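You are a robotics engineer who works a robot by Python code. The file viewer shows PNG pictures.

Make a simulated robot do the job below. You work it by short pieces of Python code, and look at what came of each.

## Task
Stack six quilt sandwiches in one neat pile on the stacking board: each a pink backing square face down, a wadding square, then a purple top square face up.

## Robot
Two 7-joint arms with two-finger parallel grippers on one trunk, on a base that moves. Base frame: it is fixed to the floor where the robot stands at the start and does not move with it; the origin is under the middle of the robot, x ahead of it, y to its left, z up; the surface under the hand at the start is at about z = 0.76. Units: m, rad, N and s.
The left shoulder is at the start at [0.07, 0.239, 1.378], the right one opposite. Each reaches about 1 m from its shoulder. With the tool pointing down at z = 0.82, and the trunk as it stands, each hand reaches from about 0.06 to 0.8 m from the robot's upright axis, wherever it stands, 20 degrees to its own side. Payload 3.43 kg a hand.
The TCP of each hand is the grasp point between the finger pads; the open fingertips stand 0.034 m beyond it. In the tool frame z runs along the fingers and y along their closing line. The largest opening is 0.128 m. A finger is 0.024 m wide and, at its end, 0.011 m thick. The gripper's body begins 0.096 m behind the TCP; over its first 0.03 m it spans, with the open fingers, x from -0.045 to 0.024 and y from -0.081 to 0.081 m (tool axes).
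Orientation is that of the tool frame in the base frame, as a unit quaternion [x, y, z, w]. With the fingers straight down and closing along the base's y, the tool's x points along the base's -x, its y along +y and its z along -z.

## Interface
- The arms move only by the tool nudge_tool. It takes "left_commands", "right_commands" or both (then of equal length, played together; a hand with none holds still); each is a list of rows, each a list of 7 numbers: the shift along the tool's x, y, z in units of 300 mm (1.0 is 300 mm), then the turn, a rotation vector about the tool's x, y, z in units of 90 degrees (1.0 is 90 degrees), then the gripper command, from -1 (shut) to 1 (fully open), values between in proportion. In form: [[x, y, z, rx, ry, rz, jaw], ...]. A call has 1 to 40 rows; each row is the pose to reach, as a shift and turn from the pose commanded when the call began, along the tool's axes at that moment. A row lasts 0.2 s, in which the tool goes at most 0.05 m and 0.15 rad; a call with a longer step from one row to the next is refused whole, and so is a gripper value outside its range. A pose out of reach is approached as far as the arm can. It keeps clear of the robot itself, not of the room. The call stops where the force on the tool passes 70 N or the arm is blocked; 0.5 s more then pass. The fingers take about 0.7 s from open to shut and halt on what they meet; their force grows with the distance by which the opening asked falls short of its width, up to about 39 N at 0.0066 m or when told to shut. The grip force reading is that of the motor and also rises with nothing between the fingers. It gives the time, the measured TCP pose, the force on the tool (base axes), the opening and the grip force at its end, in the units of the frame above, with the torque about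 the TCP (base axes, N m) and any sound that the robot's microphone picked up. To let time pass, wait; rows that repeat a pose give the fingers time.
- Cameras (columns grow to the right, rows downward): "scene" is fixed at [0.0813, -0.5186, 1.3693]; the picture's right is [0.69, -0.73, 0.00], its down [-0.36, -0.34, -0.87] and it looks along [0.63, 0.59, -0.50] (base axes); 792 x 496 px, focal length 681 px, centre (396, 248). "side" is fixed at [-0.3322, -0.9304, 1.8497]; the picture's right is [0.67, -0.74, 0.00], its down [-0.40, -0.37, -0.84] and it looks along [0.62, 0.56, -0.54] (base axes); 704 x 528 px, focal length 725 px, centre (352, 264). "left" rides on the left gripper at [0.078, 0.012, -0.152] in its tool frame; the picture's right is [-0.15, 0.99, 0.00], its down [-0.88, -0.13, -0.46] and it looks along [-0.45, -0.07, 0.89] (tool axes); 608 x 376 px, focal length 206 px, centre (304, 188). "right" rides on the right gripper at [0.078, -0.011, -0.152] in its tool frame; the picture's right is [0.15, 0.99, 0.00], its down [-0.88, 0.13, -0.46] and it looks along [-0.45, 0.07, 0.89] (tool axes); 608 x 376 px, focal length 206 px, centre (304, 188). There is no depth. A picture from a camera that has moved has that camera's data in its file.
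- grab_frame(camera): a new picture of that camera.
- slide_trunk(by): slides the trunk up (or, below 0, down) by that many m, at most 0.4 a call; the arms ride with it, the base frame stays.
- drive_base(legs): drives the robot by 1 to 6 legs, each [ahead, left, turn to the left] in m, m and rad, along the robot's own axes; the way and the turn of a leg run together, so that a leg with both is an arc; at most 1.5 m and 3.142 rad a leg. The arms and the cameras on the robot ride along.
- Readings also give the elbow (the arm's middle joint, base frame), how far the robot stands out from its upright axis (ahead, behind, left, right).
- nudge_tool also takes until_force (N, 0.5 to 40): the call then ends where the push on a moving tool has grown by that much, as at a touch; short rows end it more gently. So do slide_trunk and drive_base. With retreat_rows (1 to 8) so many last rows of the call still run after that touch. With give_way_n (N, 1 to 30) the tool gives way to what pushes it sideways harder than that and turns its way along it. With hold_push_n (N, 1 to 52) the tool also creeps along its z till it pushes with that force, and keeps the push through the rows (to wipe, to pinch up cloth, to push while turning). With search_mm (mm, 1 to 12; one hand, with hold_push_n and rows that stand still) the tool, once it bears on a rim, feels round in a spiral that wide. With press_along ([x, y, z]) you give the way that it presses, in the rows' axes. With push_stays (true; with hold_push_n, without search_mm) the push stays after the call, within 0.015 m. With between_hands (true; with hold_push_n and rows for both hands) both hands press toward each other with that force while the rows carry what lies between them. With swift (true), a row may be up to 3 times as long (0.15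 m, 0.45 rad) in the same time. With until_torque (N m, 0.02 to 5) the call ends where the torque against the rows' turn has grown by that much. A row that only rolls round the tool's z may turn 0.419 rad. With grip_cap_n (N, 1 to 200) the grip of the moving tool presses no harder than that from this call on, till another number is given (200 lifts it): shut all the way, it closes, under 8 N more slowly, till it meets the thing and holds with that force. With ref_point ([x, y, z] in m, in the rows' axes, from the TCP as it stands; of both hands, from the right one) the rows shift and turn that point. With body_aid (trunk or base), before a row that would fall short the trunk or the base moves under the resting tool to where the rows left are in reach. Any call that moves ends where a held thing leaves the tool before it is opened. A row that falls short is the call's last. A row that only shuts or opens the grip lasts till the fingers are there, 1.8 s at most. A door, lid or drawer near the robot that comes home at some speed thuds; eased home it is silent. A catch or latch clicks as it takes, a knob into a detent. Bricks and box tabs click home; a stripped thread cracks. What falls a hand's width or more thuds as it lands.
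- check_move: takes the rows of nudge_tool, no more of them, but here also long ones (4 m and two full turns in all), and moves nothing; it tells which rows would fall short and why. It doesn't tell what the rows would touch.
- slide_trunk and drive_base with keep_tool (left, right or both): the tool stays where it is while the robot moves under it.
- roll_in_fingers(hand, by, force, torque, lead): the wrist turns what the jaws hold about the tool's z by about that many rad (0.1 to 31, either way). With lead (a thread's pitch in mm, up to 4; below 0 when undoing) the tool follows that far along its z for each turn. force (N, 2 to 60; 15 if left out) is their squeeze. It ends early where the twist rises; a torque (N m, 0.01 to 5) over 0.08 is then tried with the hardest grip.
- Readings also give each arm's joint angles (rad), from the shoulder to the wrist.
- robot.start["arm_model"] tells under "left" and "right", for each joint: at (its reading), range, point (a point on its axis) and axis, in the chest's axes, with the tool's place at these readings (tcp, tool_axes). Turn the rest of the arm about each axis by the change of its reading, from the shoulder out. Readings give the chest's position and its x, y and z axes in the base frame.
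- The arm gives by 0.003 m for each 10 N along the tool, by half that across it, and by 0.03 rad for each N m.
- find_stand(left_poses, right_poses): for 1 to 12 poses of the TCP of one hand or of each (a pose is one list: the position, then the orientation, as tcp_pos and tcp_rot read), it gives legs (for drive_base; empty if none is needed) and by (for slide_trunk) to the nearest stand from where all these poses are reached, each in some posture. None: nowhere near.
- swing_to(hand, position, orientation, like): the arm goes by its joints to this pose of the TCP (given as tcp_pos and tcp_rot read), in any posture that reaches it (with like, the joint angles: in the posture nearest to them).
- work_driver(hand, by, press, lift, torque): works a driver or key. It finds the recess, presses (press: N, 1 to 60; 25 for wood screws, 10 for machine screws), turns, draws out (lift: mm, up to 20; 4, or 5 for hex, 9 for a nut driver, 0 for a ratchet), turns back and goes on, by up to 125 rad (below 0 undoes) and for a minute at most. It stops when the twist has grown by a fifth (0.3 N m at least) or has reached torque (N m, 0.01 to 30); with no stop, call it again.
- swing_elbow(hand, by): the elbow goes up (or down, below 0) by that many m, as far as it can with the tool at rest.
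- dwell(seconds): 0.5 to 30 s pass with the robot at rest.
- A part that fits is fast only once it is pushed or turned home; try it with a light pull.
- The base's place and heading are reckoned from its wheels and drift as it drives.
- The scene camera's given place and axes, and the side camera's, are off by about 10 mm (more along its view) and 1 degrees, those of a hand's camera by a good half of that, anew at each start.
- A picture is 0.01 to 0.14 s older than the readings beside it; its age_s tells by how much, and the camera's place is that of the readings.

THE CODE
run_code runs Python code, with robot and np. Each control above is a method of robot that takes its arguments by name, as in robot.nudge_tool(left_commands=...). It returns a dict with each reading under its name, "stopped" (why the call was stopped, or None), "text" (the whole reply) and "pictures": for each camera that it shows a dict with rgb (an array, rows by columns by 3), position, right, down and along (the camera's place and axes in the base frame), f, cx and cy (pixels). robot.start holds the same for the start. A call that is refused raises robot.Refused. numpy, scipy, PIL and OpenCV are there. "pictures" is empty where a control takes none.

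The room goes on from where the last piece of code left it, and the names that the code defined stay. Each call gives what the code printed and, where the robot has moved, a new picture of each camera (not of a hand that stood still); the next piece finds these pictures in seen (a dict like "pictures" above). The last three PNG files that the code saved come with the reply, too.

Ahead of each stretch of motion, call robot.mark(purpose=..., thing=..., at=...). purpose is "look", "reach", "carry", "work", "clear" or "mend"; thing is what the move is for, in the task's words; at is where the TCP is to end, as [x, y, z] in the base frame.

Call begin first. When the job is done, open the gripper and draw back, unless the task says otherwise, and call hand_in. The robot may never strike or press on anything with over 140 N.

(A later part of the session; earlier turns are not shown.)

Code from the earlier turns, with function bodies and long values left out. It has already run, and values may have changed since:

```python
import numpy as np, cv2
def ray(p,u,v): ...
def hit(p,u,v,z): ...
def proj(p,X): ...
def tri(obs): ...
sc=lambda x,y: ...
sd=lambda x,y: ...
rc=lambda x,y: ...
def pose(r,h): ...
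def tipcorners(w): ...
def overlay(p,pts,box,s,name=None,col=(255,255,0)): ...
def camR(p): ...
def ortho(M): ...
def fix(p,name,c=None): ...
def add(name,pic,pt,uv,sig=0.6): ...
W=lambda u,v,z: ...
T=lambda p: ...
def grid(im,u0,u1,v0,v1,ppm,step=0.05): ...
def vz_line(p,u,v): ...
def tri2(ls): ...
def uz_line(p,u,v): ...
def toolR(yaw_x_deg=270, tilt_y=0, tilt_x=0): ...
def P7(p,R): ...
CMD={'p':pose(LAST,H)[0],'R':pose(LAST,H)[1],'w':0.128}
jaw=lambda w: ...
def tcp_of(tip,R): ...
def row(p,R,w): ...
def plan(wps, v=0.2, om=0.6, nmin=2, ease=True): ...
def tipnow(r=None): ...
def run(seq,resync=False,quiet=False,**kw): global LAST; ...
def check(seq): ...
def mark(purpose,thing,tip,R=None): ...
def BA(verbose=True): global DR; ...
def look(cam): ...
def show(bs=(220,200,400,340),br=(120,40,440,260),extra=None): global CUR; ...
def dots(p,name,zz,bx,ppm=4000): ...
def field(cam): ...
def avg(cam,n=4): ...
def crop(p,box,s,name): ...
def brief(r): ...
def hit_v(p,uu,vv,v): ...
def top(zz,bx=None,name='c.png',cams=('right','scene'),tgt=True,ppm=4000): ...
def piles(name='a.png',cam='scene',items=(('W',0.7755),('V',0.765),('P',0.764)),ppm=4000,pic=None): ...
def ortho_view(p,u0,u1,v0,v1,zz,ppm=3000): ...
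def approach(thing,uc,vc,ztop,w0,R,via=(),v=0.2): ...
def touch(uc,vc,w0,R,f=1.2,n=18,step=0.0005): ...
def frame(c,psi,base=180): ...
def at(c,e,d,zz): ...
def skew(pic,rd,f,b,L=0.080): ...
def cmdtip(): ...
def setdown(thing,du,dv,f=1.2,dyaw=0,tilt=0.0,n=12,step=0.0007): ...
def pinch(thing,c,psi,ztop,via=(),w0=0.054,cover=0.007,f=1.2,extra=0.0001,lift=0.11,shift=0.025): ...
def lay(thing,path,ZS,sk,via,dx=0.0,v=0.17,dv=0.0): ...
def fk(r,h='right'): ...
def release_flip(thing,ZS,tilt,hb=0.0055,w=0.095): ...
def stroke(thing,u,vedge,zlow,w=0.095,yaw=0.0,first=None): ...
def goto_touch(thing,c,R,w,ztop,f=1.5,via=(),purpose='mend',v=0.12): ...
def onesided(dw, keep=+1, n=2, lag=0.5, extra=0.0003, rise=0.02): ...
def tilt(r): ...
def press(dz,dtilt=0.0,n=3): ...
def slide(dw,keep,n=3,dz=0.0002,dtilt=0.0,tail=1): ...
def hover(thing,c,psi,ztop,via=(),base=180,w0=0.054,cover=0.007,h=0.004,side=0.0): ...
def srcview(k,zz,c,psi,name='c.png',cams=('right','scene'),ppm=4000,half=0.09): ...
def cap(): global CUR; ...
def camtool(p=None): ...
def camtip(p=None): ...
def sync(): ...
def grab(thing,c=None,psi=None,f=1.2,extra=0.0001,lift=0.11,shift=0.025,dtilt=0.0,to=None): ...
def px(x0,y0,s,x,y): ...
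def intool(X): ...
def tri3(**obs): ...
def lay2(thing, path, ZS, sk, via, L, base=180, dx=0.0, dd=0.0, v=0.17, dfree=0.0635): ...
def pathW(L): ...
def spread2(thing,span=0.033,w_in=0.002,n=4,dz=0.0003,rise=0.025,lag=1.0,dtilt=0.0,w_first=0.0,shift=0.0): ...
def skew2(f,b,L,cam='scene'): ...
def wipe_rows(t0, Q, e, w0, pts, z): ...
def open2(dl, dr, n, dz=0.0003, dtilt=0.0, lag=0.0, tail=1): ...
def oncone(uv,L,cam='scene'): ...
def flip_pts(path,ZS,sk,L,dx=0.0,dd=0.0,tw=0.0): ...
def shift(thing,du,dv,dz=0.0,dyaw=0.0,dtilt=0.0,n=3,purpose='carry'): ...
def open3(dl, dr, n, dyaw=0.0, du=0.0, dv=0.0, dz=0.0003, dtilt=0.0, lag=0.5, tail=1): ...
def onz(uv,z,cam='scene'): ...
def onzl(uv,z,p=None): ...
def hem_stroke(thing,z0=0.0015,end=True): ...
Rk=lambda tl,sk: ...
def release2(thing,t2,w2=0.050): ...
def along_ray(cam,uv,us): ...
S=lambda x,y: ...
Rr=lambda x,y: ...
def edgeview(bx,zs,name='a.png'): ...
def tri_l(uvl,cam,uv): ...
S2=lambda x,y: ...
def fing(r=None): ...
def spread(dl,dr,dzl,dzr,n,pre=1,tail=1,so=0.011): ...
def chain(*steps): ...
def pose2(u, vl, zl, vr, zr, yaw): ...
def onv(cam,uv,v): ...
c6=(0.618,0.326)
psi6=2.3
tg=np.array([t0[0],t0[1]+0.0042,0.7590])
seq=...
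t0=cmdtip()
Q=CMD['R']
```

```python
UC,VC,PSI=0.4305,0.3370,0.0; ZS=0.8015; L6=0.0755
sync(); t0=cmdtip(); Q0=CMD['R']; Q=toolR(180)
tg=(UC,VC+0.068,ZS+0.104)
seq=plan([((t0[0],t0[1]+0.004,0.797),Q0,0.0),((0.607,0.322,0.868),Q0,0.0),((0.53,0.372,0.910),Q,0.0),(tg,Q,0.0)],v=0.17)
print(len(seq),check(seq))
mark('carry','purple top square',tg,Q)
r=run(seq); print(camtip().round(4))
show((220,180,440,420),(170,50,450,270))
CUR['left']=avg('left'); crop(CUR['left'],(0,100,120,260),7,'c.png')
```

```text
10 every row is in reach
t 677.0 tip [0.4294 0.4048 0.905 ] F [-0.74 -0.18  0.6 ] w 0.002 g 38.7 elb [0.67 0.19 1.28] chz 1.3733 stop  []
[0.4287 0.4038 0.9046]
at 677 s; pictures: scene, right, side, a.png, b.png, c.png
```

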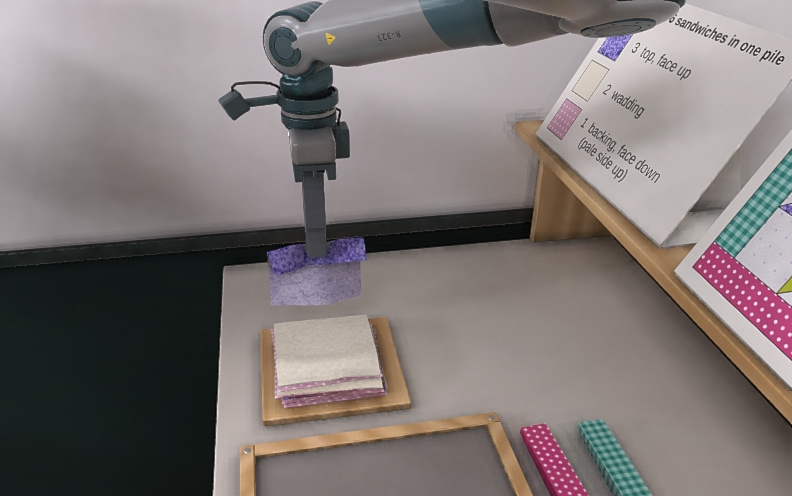

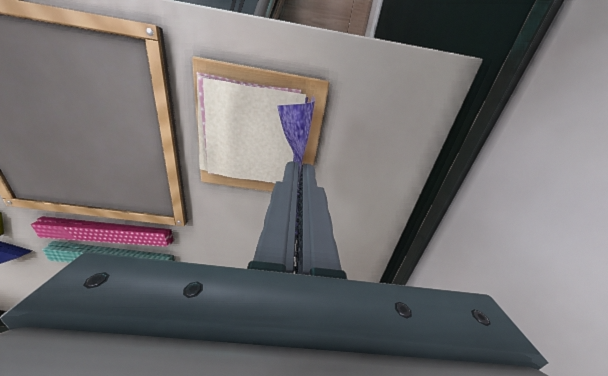

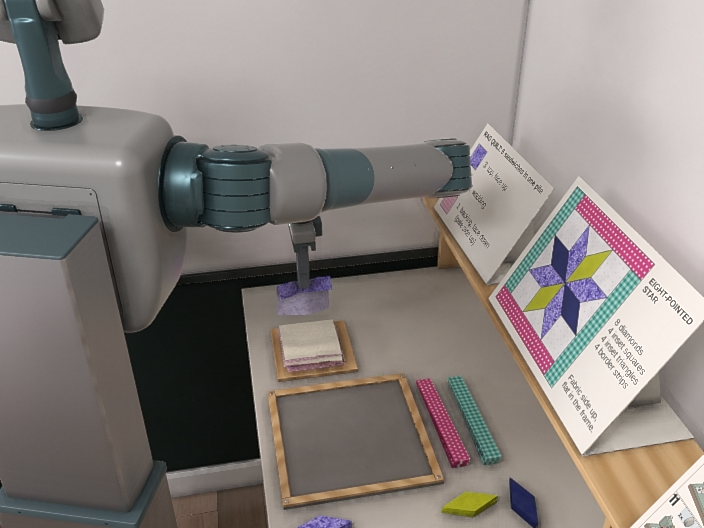

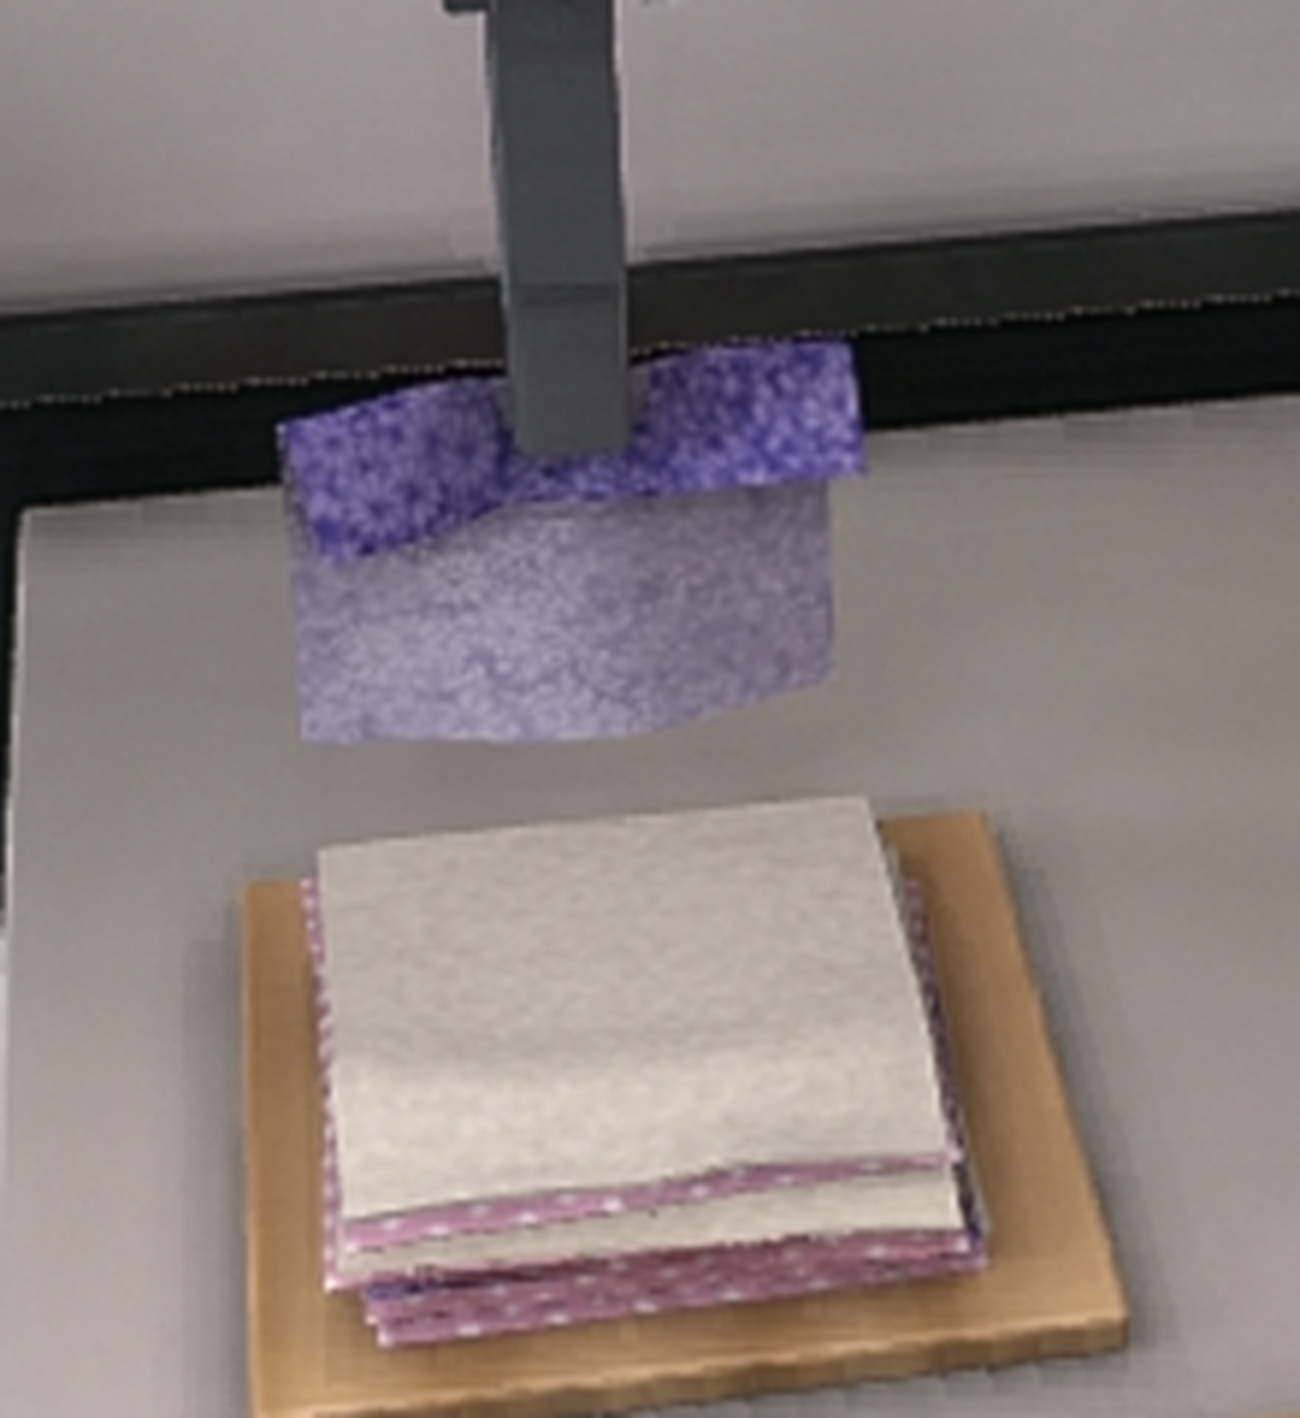

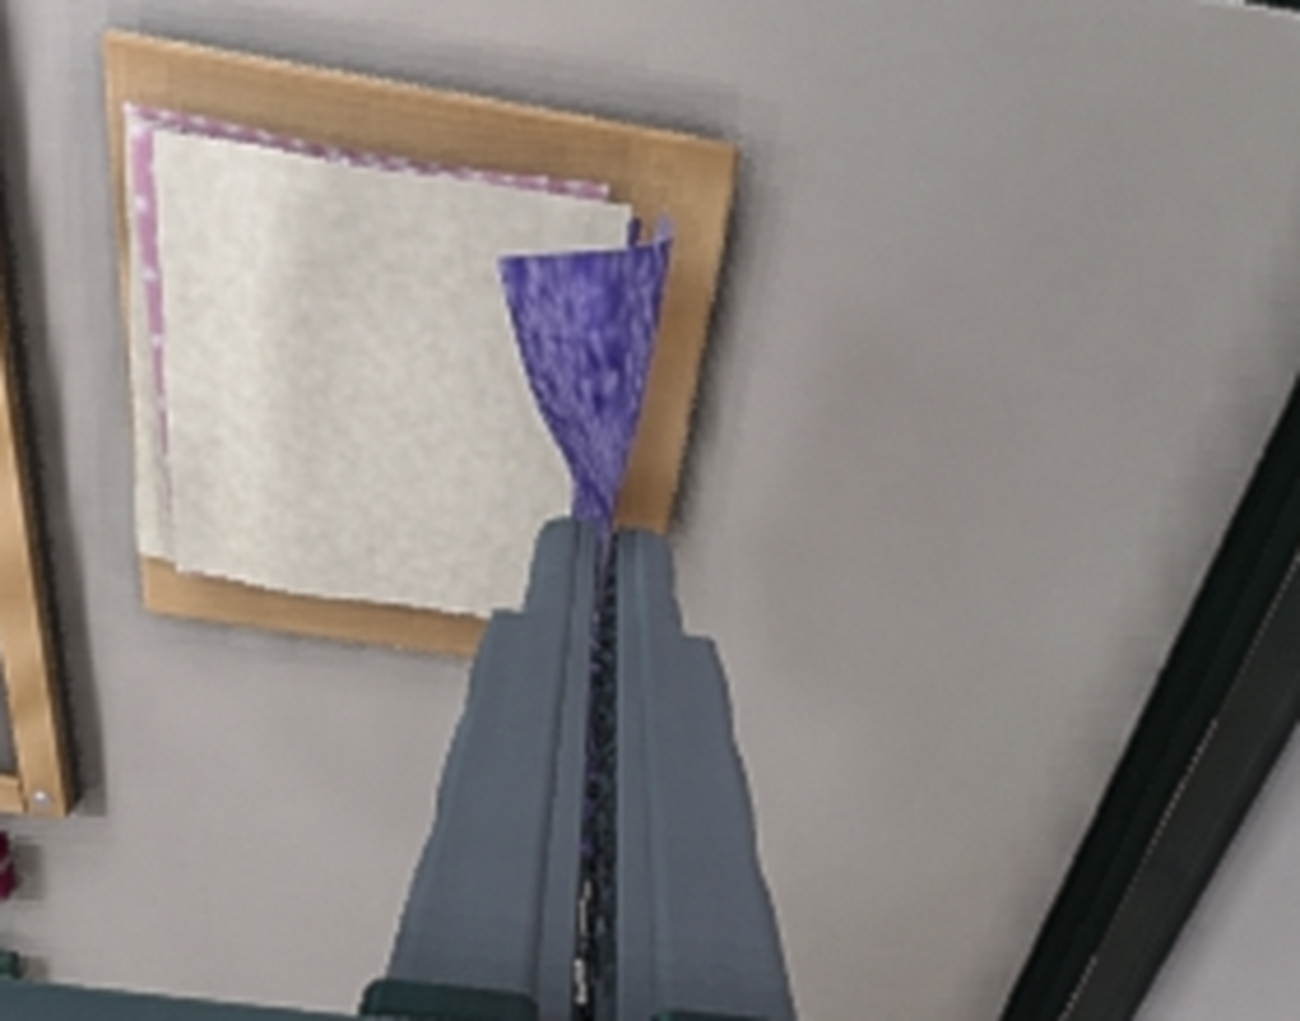

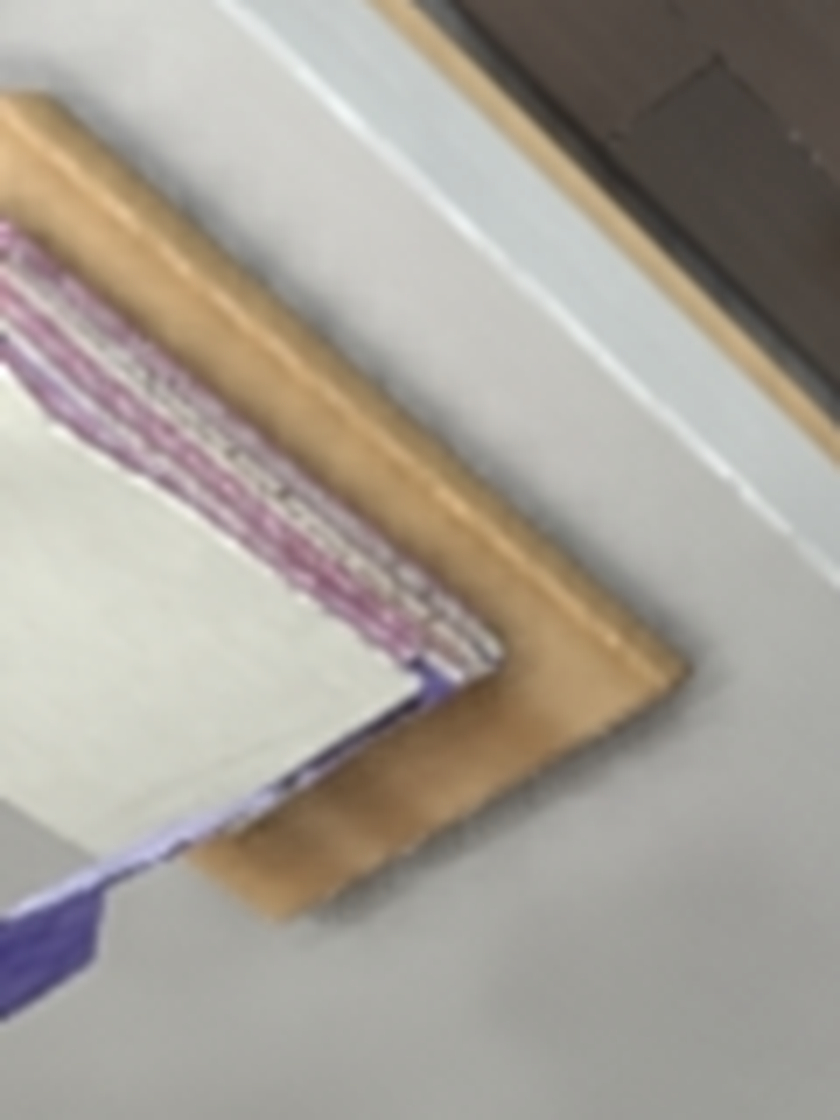

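```python
crop(CUR['side'],(260,255,360,335),12,'a.png')
crop(CUR['left'],(0,160,90,280),9,'c.png')
```

```text
at 677 s; pictures: a.png, c.png
```

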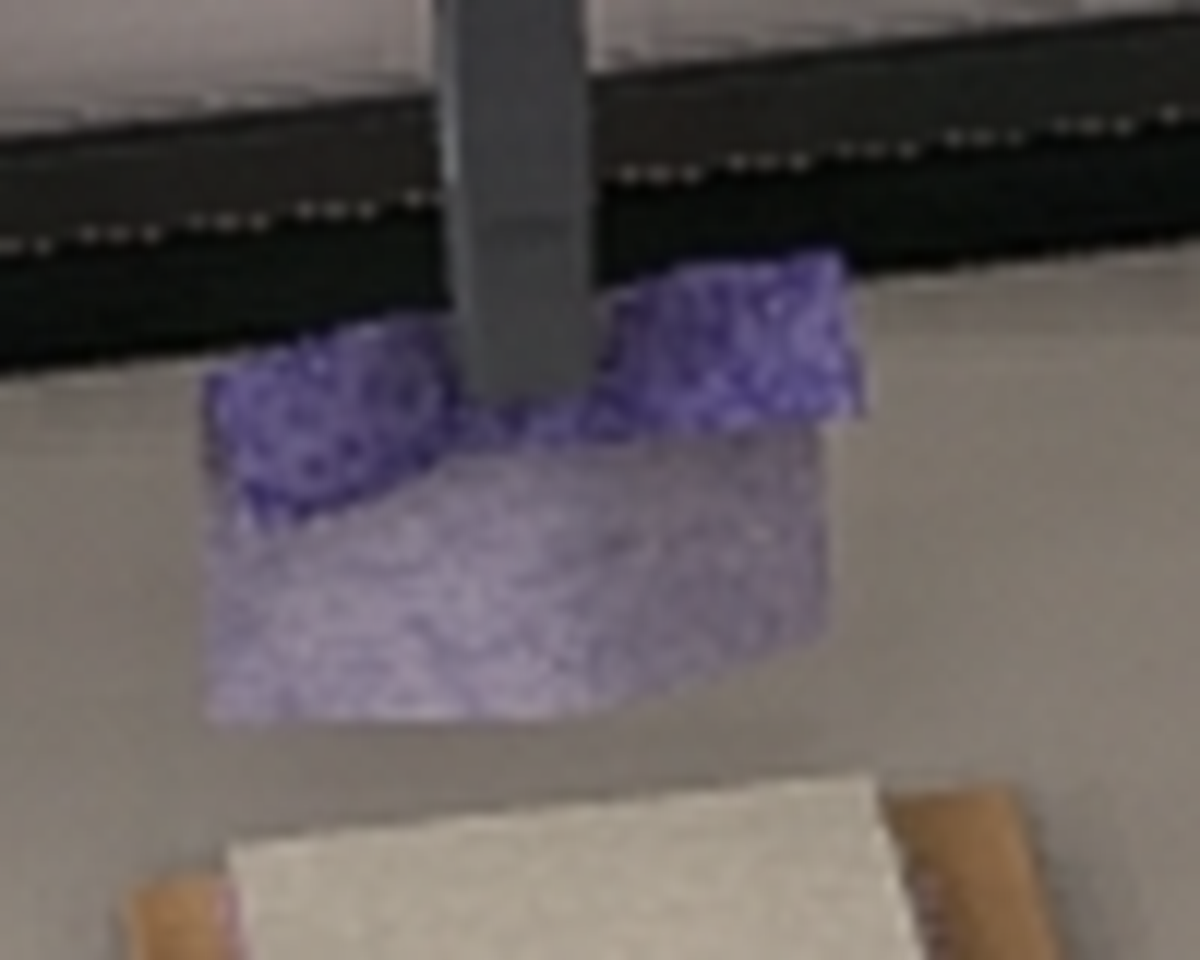

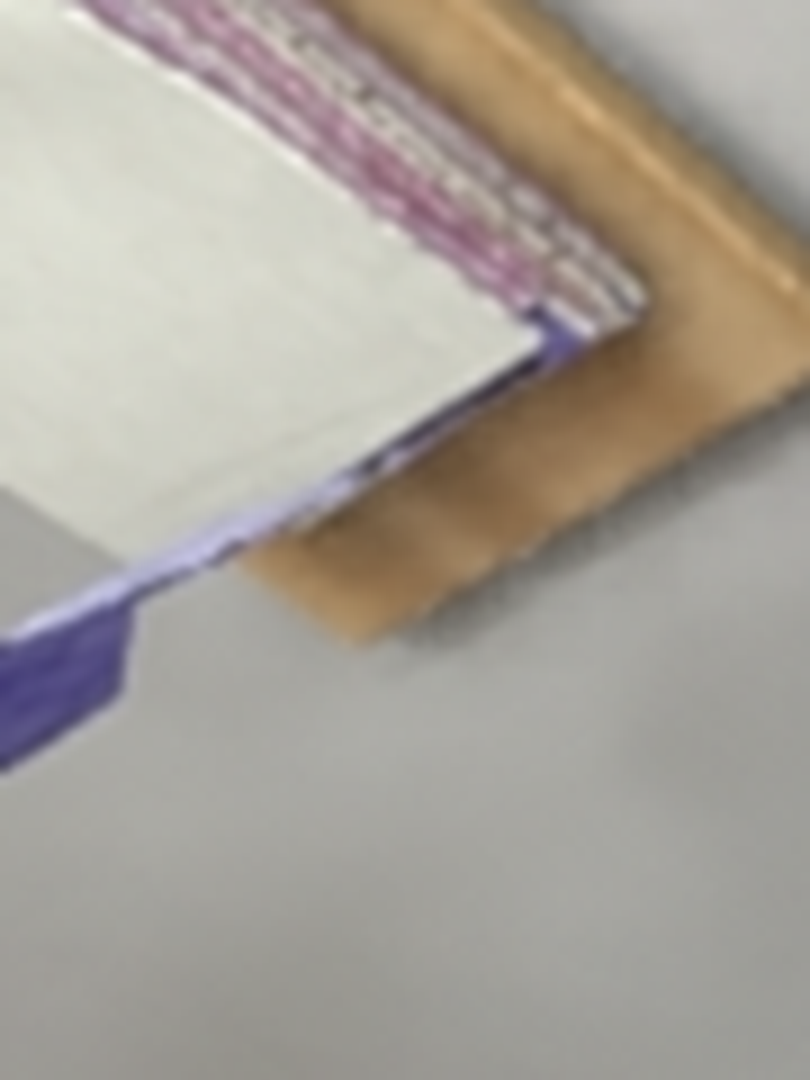

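```python
s=1300/220; sr=1300/280
print('front bottom'); tri3(scene=px(220,180,s,303,742),right=px(170,50,sr,668,215))
print('front hem corner'); tri3(scene=px(220,180,s,325,560),right=px(170,50,sr,500,258))
print('front fold'); tri3(scene=px(220,180,s,280,425),right=px(170,50,sr,672,240))
for nm,p in (('mid bottom',(590,742)),('bottom 1/4',(450,741)),('bottom 3/4',(720,708)),('rear bottom',(833,672))):
    print(nm,onz(px(220,180,s,*p),0.8275),onz(px(220,180,s,*p),0.830))
```

```text
front bottom
table [0.3652 0.4102 0.823 ] tool [0.0632 0.0068 0.0818] [array([ 0.3, -0. ]), array([ 0. , -0.3])]
front hem corner
table [0.3742 0.3775 0.8921] tool [ 0.0545 -0.0261  0.0127] [array([ 0.1, -0. ]), array([ 0. , -0.1])]
front fold
table [0.3661 0.4069 0.9088] tool [ 0.0626  0.0032 -0.004 ] [array([-0.6,  0.1]), array([-0.1,  1.1])]
mid bottom [0.4287 0.3929 0.8275] [0.4285 0.3894 0.83  ]
bottom 1/4 [0.3976 0.3985 0.8275] [0.3976 0.395  0.83  ]
bottom 3/4 [0.4592 0.4012 0.8275] [0.4588 0.3977 0.83  ]
rear bottom [0.4866 0.4113 0.8275] [0.4862 0.4077 0.83  ]
at 677 s; pictures: none, as the robot has not moved
```

```python
sync(); U6=0.4315
path=[(0.078,0.088,-5),(0.080,0.064,-7),(0.068,0.053,-5),(0.050,0.047,0),(0.032,0.041,5),(0.016,0.035,11)]
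seq=[(tcp_of(np.array([U6,VC+d,ZS+h]),toolR(180,tilt_x=tl)),toolR(180,tilt_x=tl),0.0) for d,h,tl in path]
print(check(seq))
mark('carry','purple top square',(U6,VC+0.016,ZS+0.035),toolR(180,tilt_x=11))
r=run(seq); print(camtip().round(4))
show((240,240,420,420),(170,50,450,270))
CUR['left']=avg('left'); crop(CUR['left'],(0,120,90,240),9,'c.png')
```

```text
every row is in reach
t 679.3 tip [0.4303 0.3551 0.8353] F [-0.7  0.6  0.7] w 0.002 g 39.1 elb [0.65 0.19 1.24] chz 1.3733 stop  []
[0.431  0.3541 0.8374]
at 679 s; pictures: scene, right, side, a.png, b.png, c.png
```

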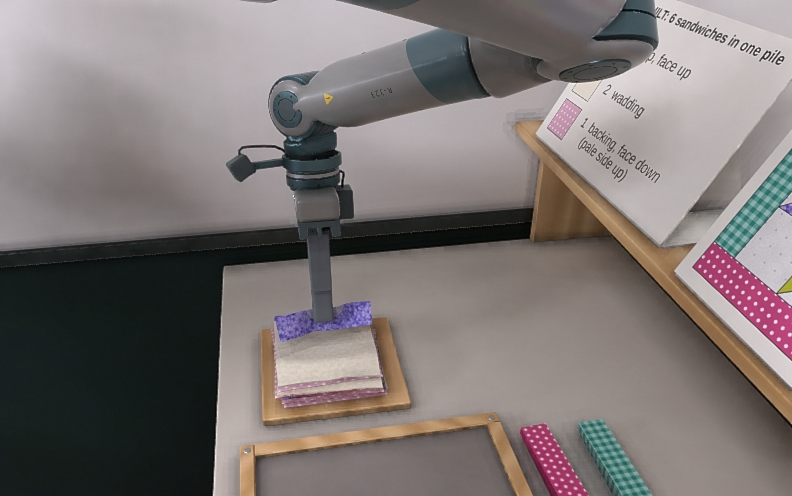

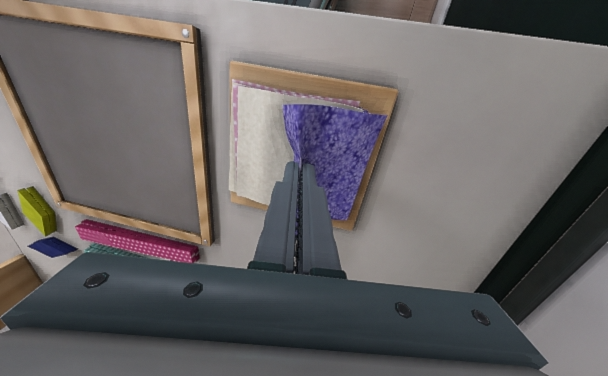

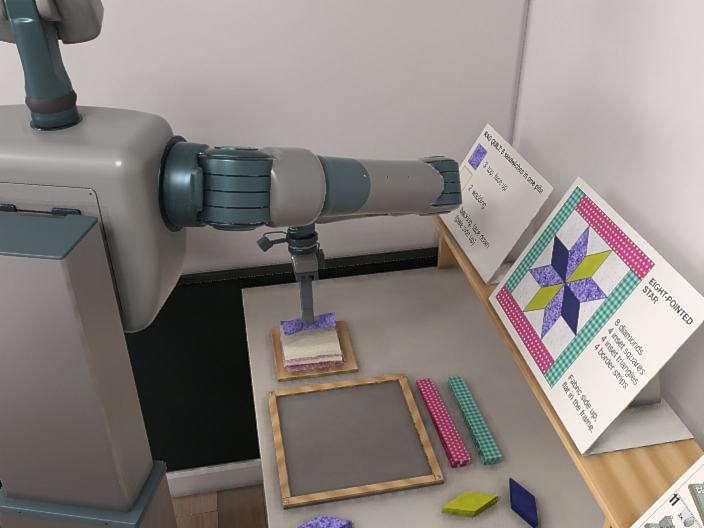

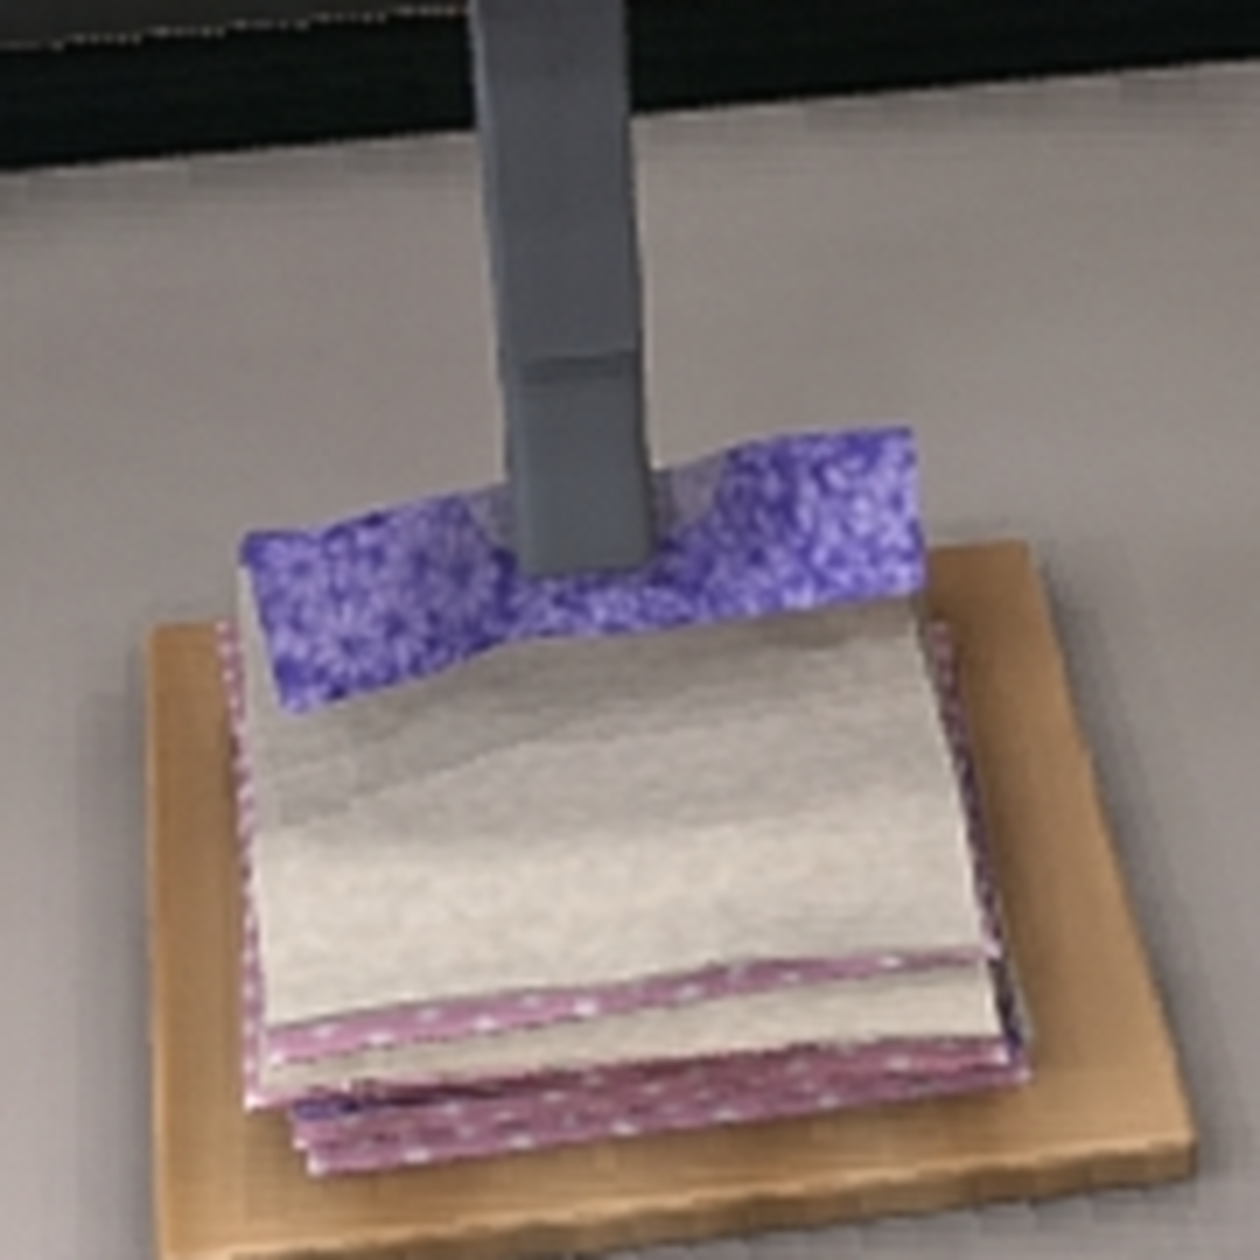

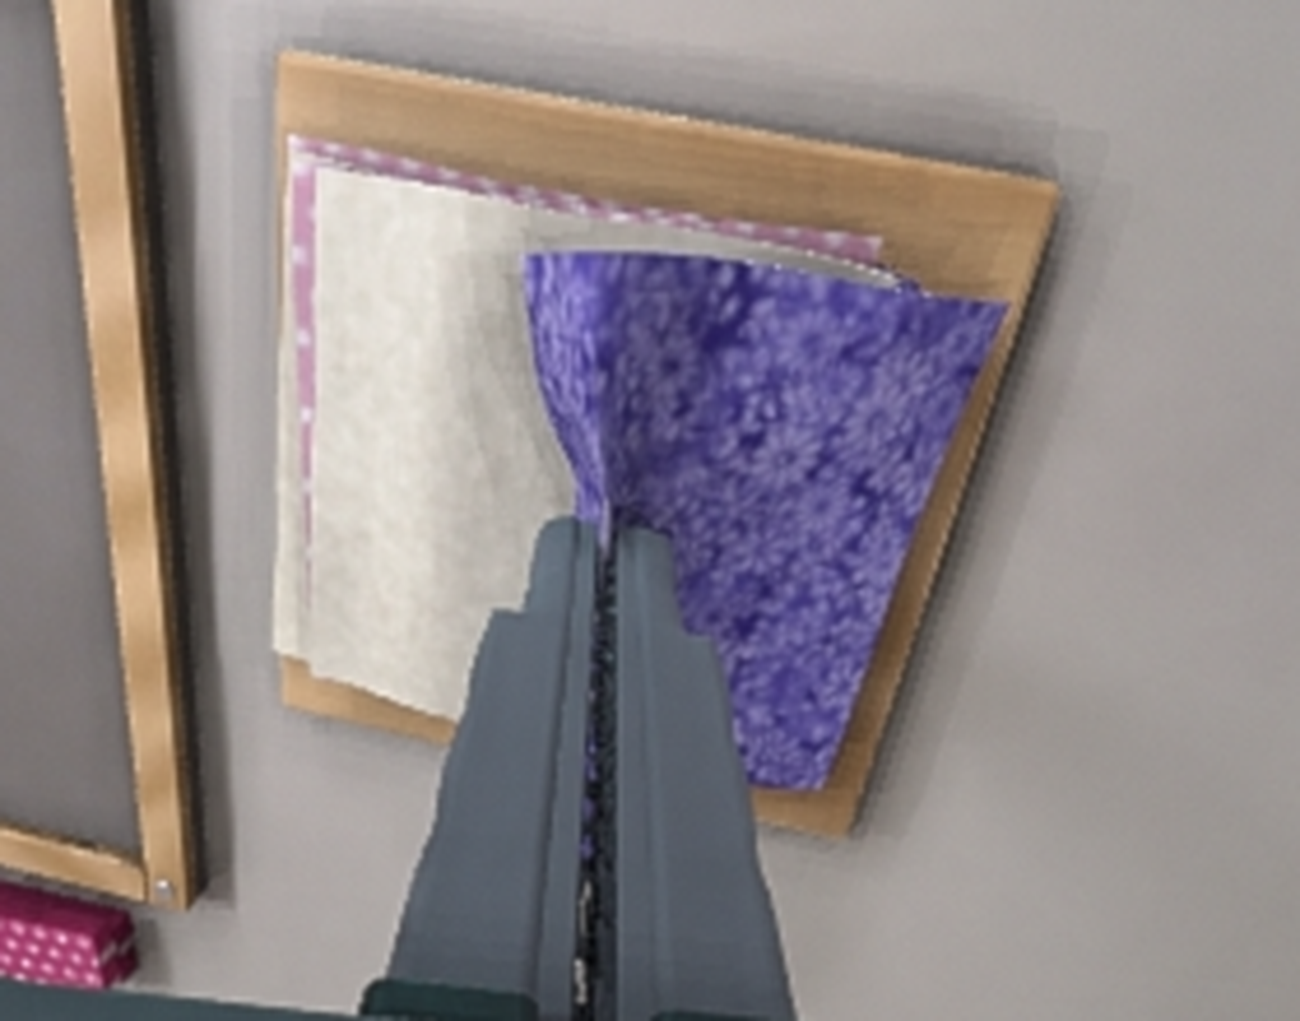

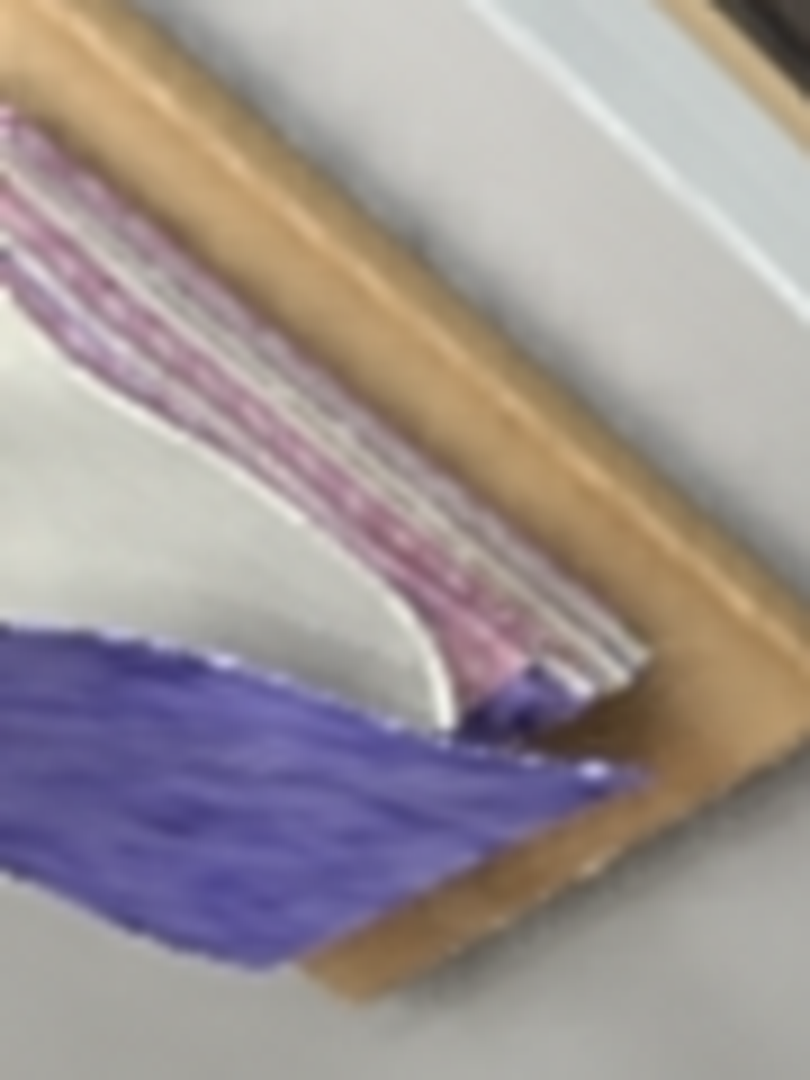

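```python
CUR['right']=avg('right'); CUR['scene']=avg('scene'); CUR['side']=avg('side')
print('purple FL'); tri3(left=px(0,120,9,655,778),right=px(170,50,sr,1008,303))
print('purple RL'); tri3(left=px(0,120,9,262,968),right=px(170,50,sr,825,788))
print('wadding FL'); tri3(left=px(0,120,9,452,735),right=px(170,50,sr,897,283))
print('hem FR'); tri3(scene=px(240,240,7,285,712),right=px(170,50,sr,525,255))
crop(CUR['right'],(270,85,400,135),10,'b.png'); crop(CUR['left'],(20,170,80,230),18,'c.png'); crop(CUR['scene'],(262,300,312,360),18,'a.png')
```

```text
purple FL
table [0.3716 0.4236 0.7916] tool [0.0598 0.0766 0.0317] [array([-0.2, -0.3]), array([0.7, 0.3])]
purple RL
table [0.4976 0.4161 0.79  ] tool [-0.0663  0.07    0.0352] [array([0.1, 0.2]), array([-0.3, -0.2])]
wadding FL
table [0.3703 0.3994 0.81  ] tool [0.0609 0.0494 0.0181] [array([-0.5, -0.6]), array([1.3, 0.5])]
hem FR
table [0.3751 0.3293 0.8238] tool [ 0.0559 -0.0221  0.0178] [array([ 0.7, -0.2]), array([ 0., -1.])]
at 679 s; pictures: b.png, c.png, a.png
```

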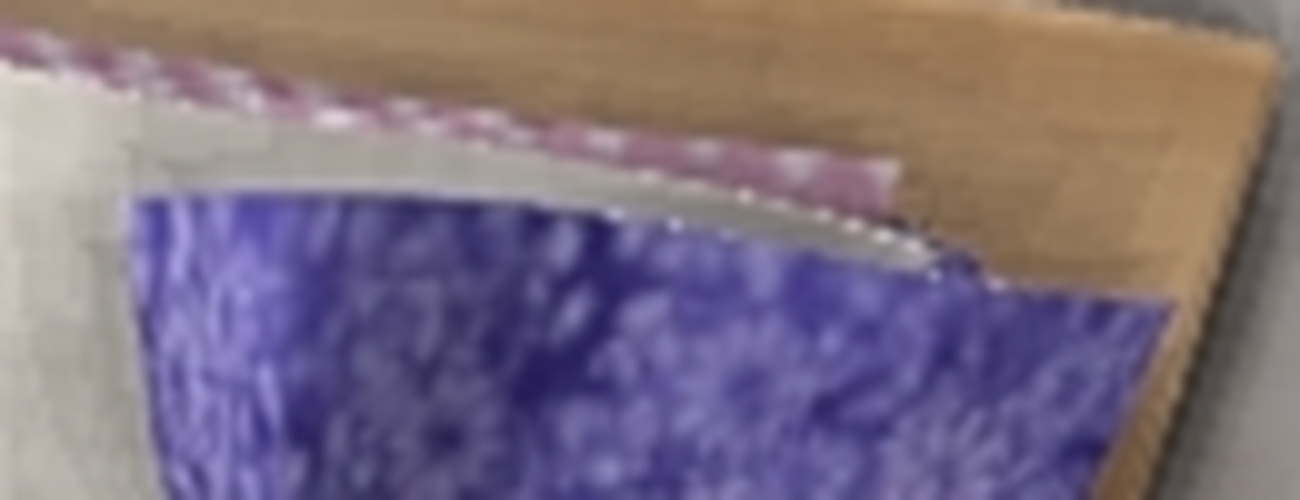

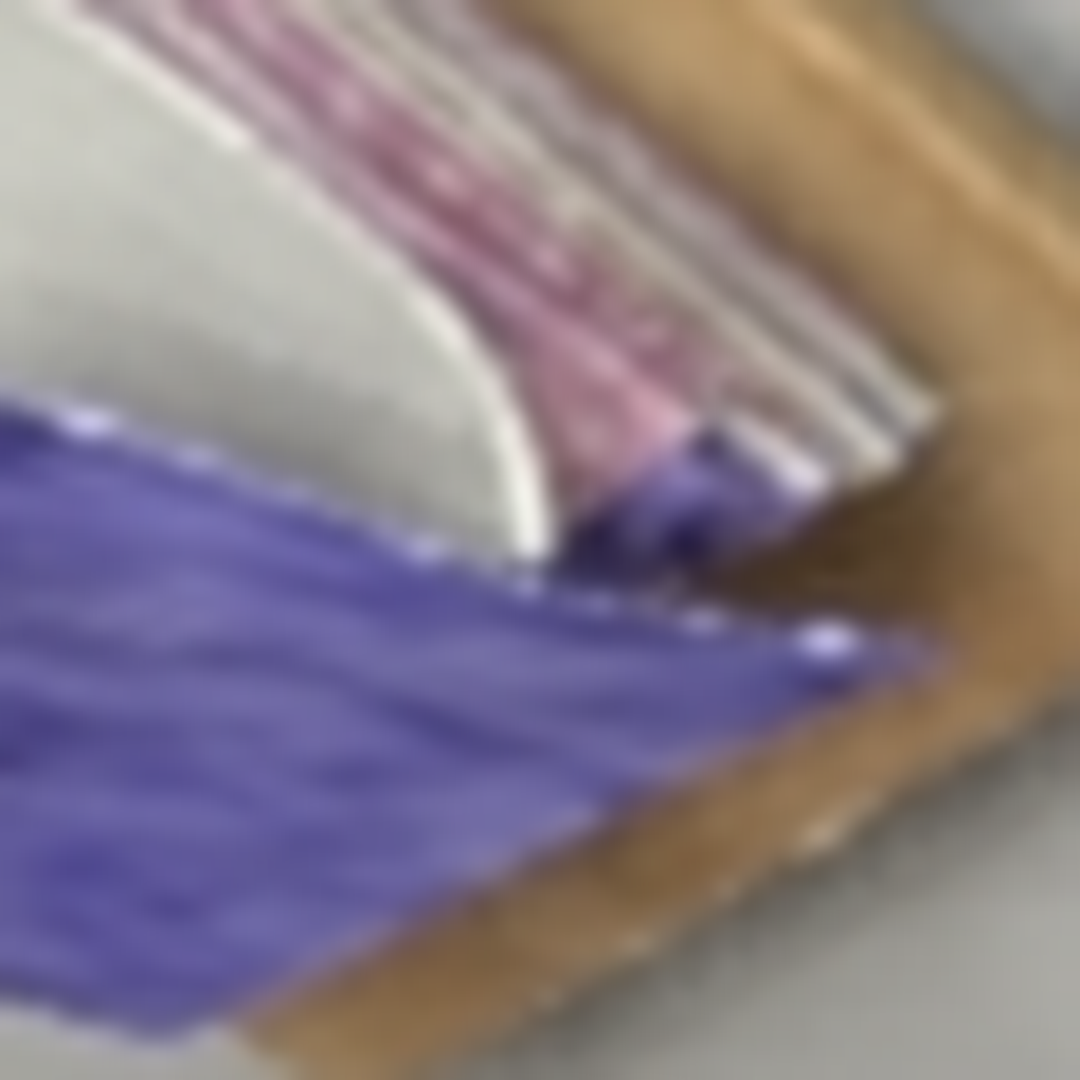

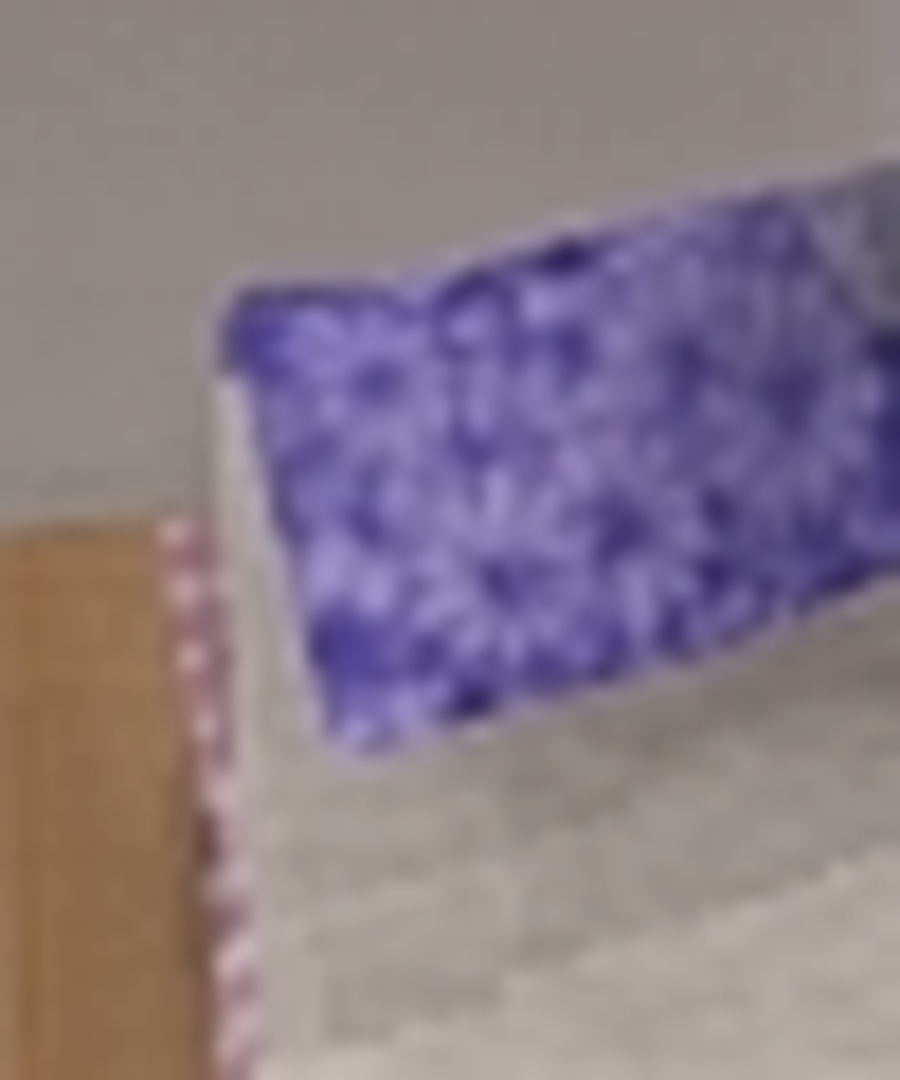

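```python
sync()
def rows6(path,u=U6): return [(tcp_of(np.array([u,VC+d,ZS+h]),toolR(180,tilt_x=tl)),toolR(180,tilt_x=tl),0.0) for d,h,tl in path]
seq=rows6([(0.018,0.028,13),(0.019,0.0195,16)],0.4308)
mark('mend','purple top square',(0.4308,VC+0.019,ZS+0.0195),toolR(180,tilt_x=16))
r=run(seq); print(camtip().round(4))
show((240,240,420,420),(170,50,450,270))
CUR['left']=avg('left'); crop(CUR['left'],(0,120,90,240),9,'c.png')
```

```text
t 680.4 tip [0.4315 0.356  0.8192] F [-0.42  0.06  0.2 ] w 0.002 g 39.1 elb [0.64 0.21 1.23] chz 1.3763 stop  []
[0.432  0.3549 0.82  ]
at 680 s; pictures: scene, right, side, a.png, b.png, c.png
```

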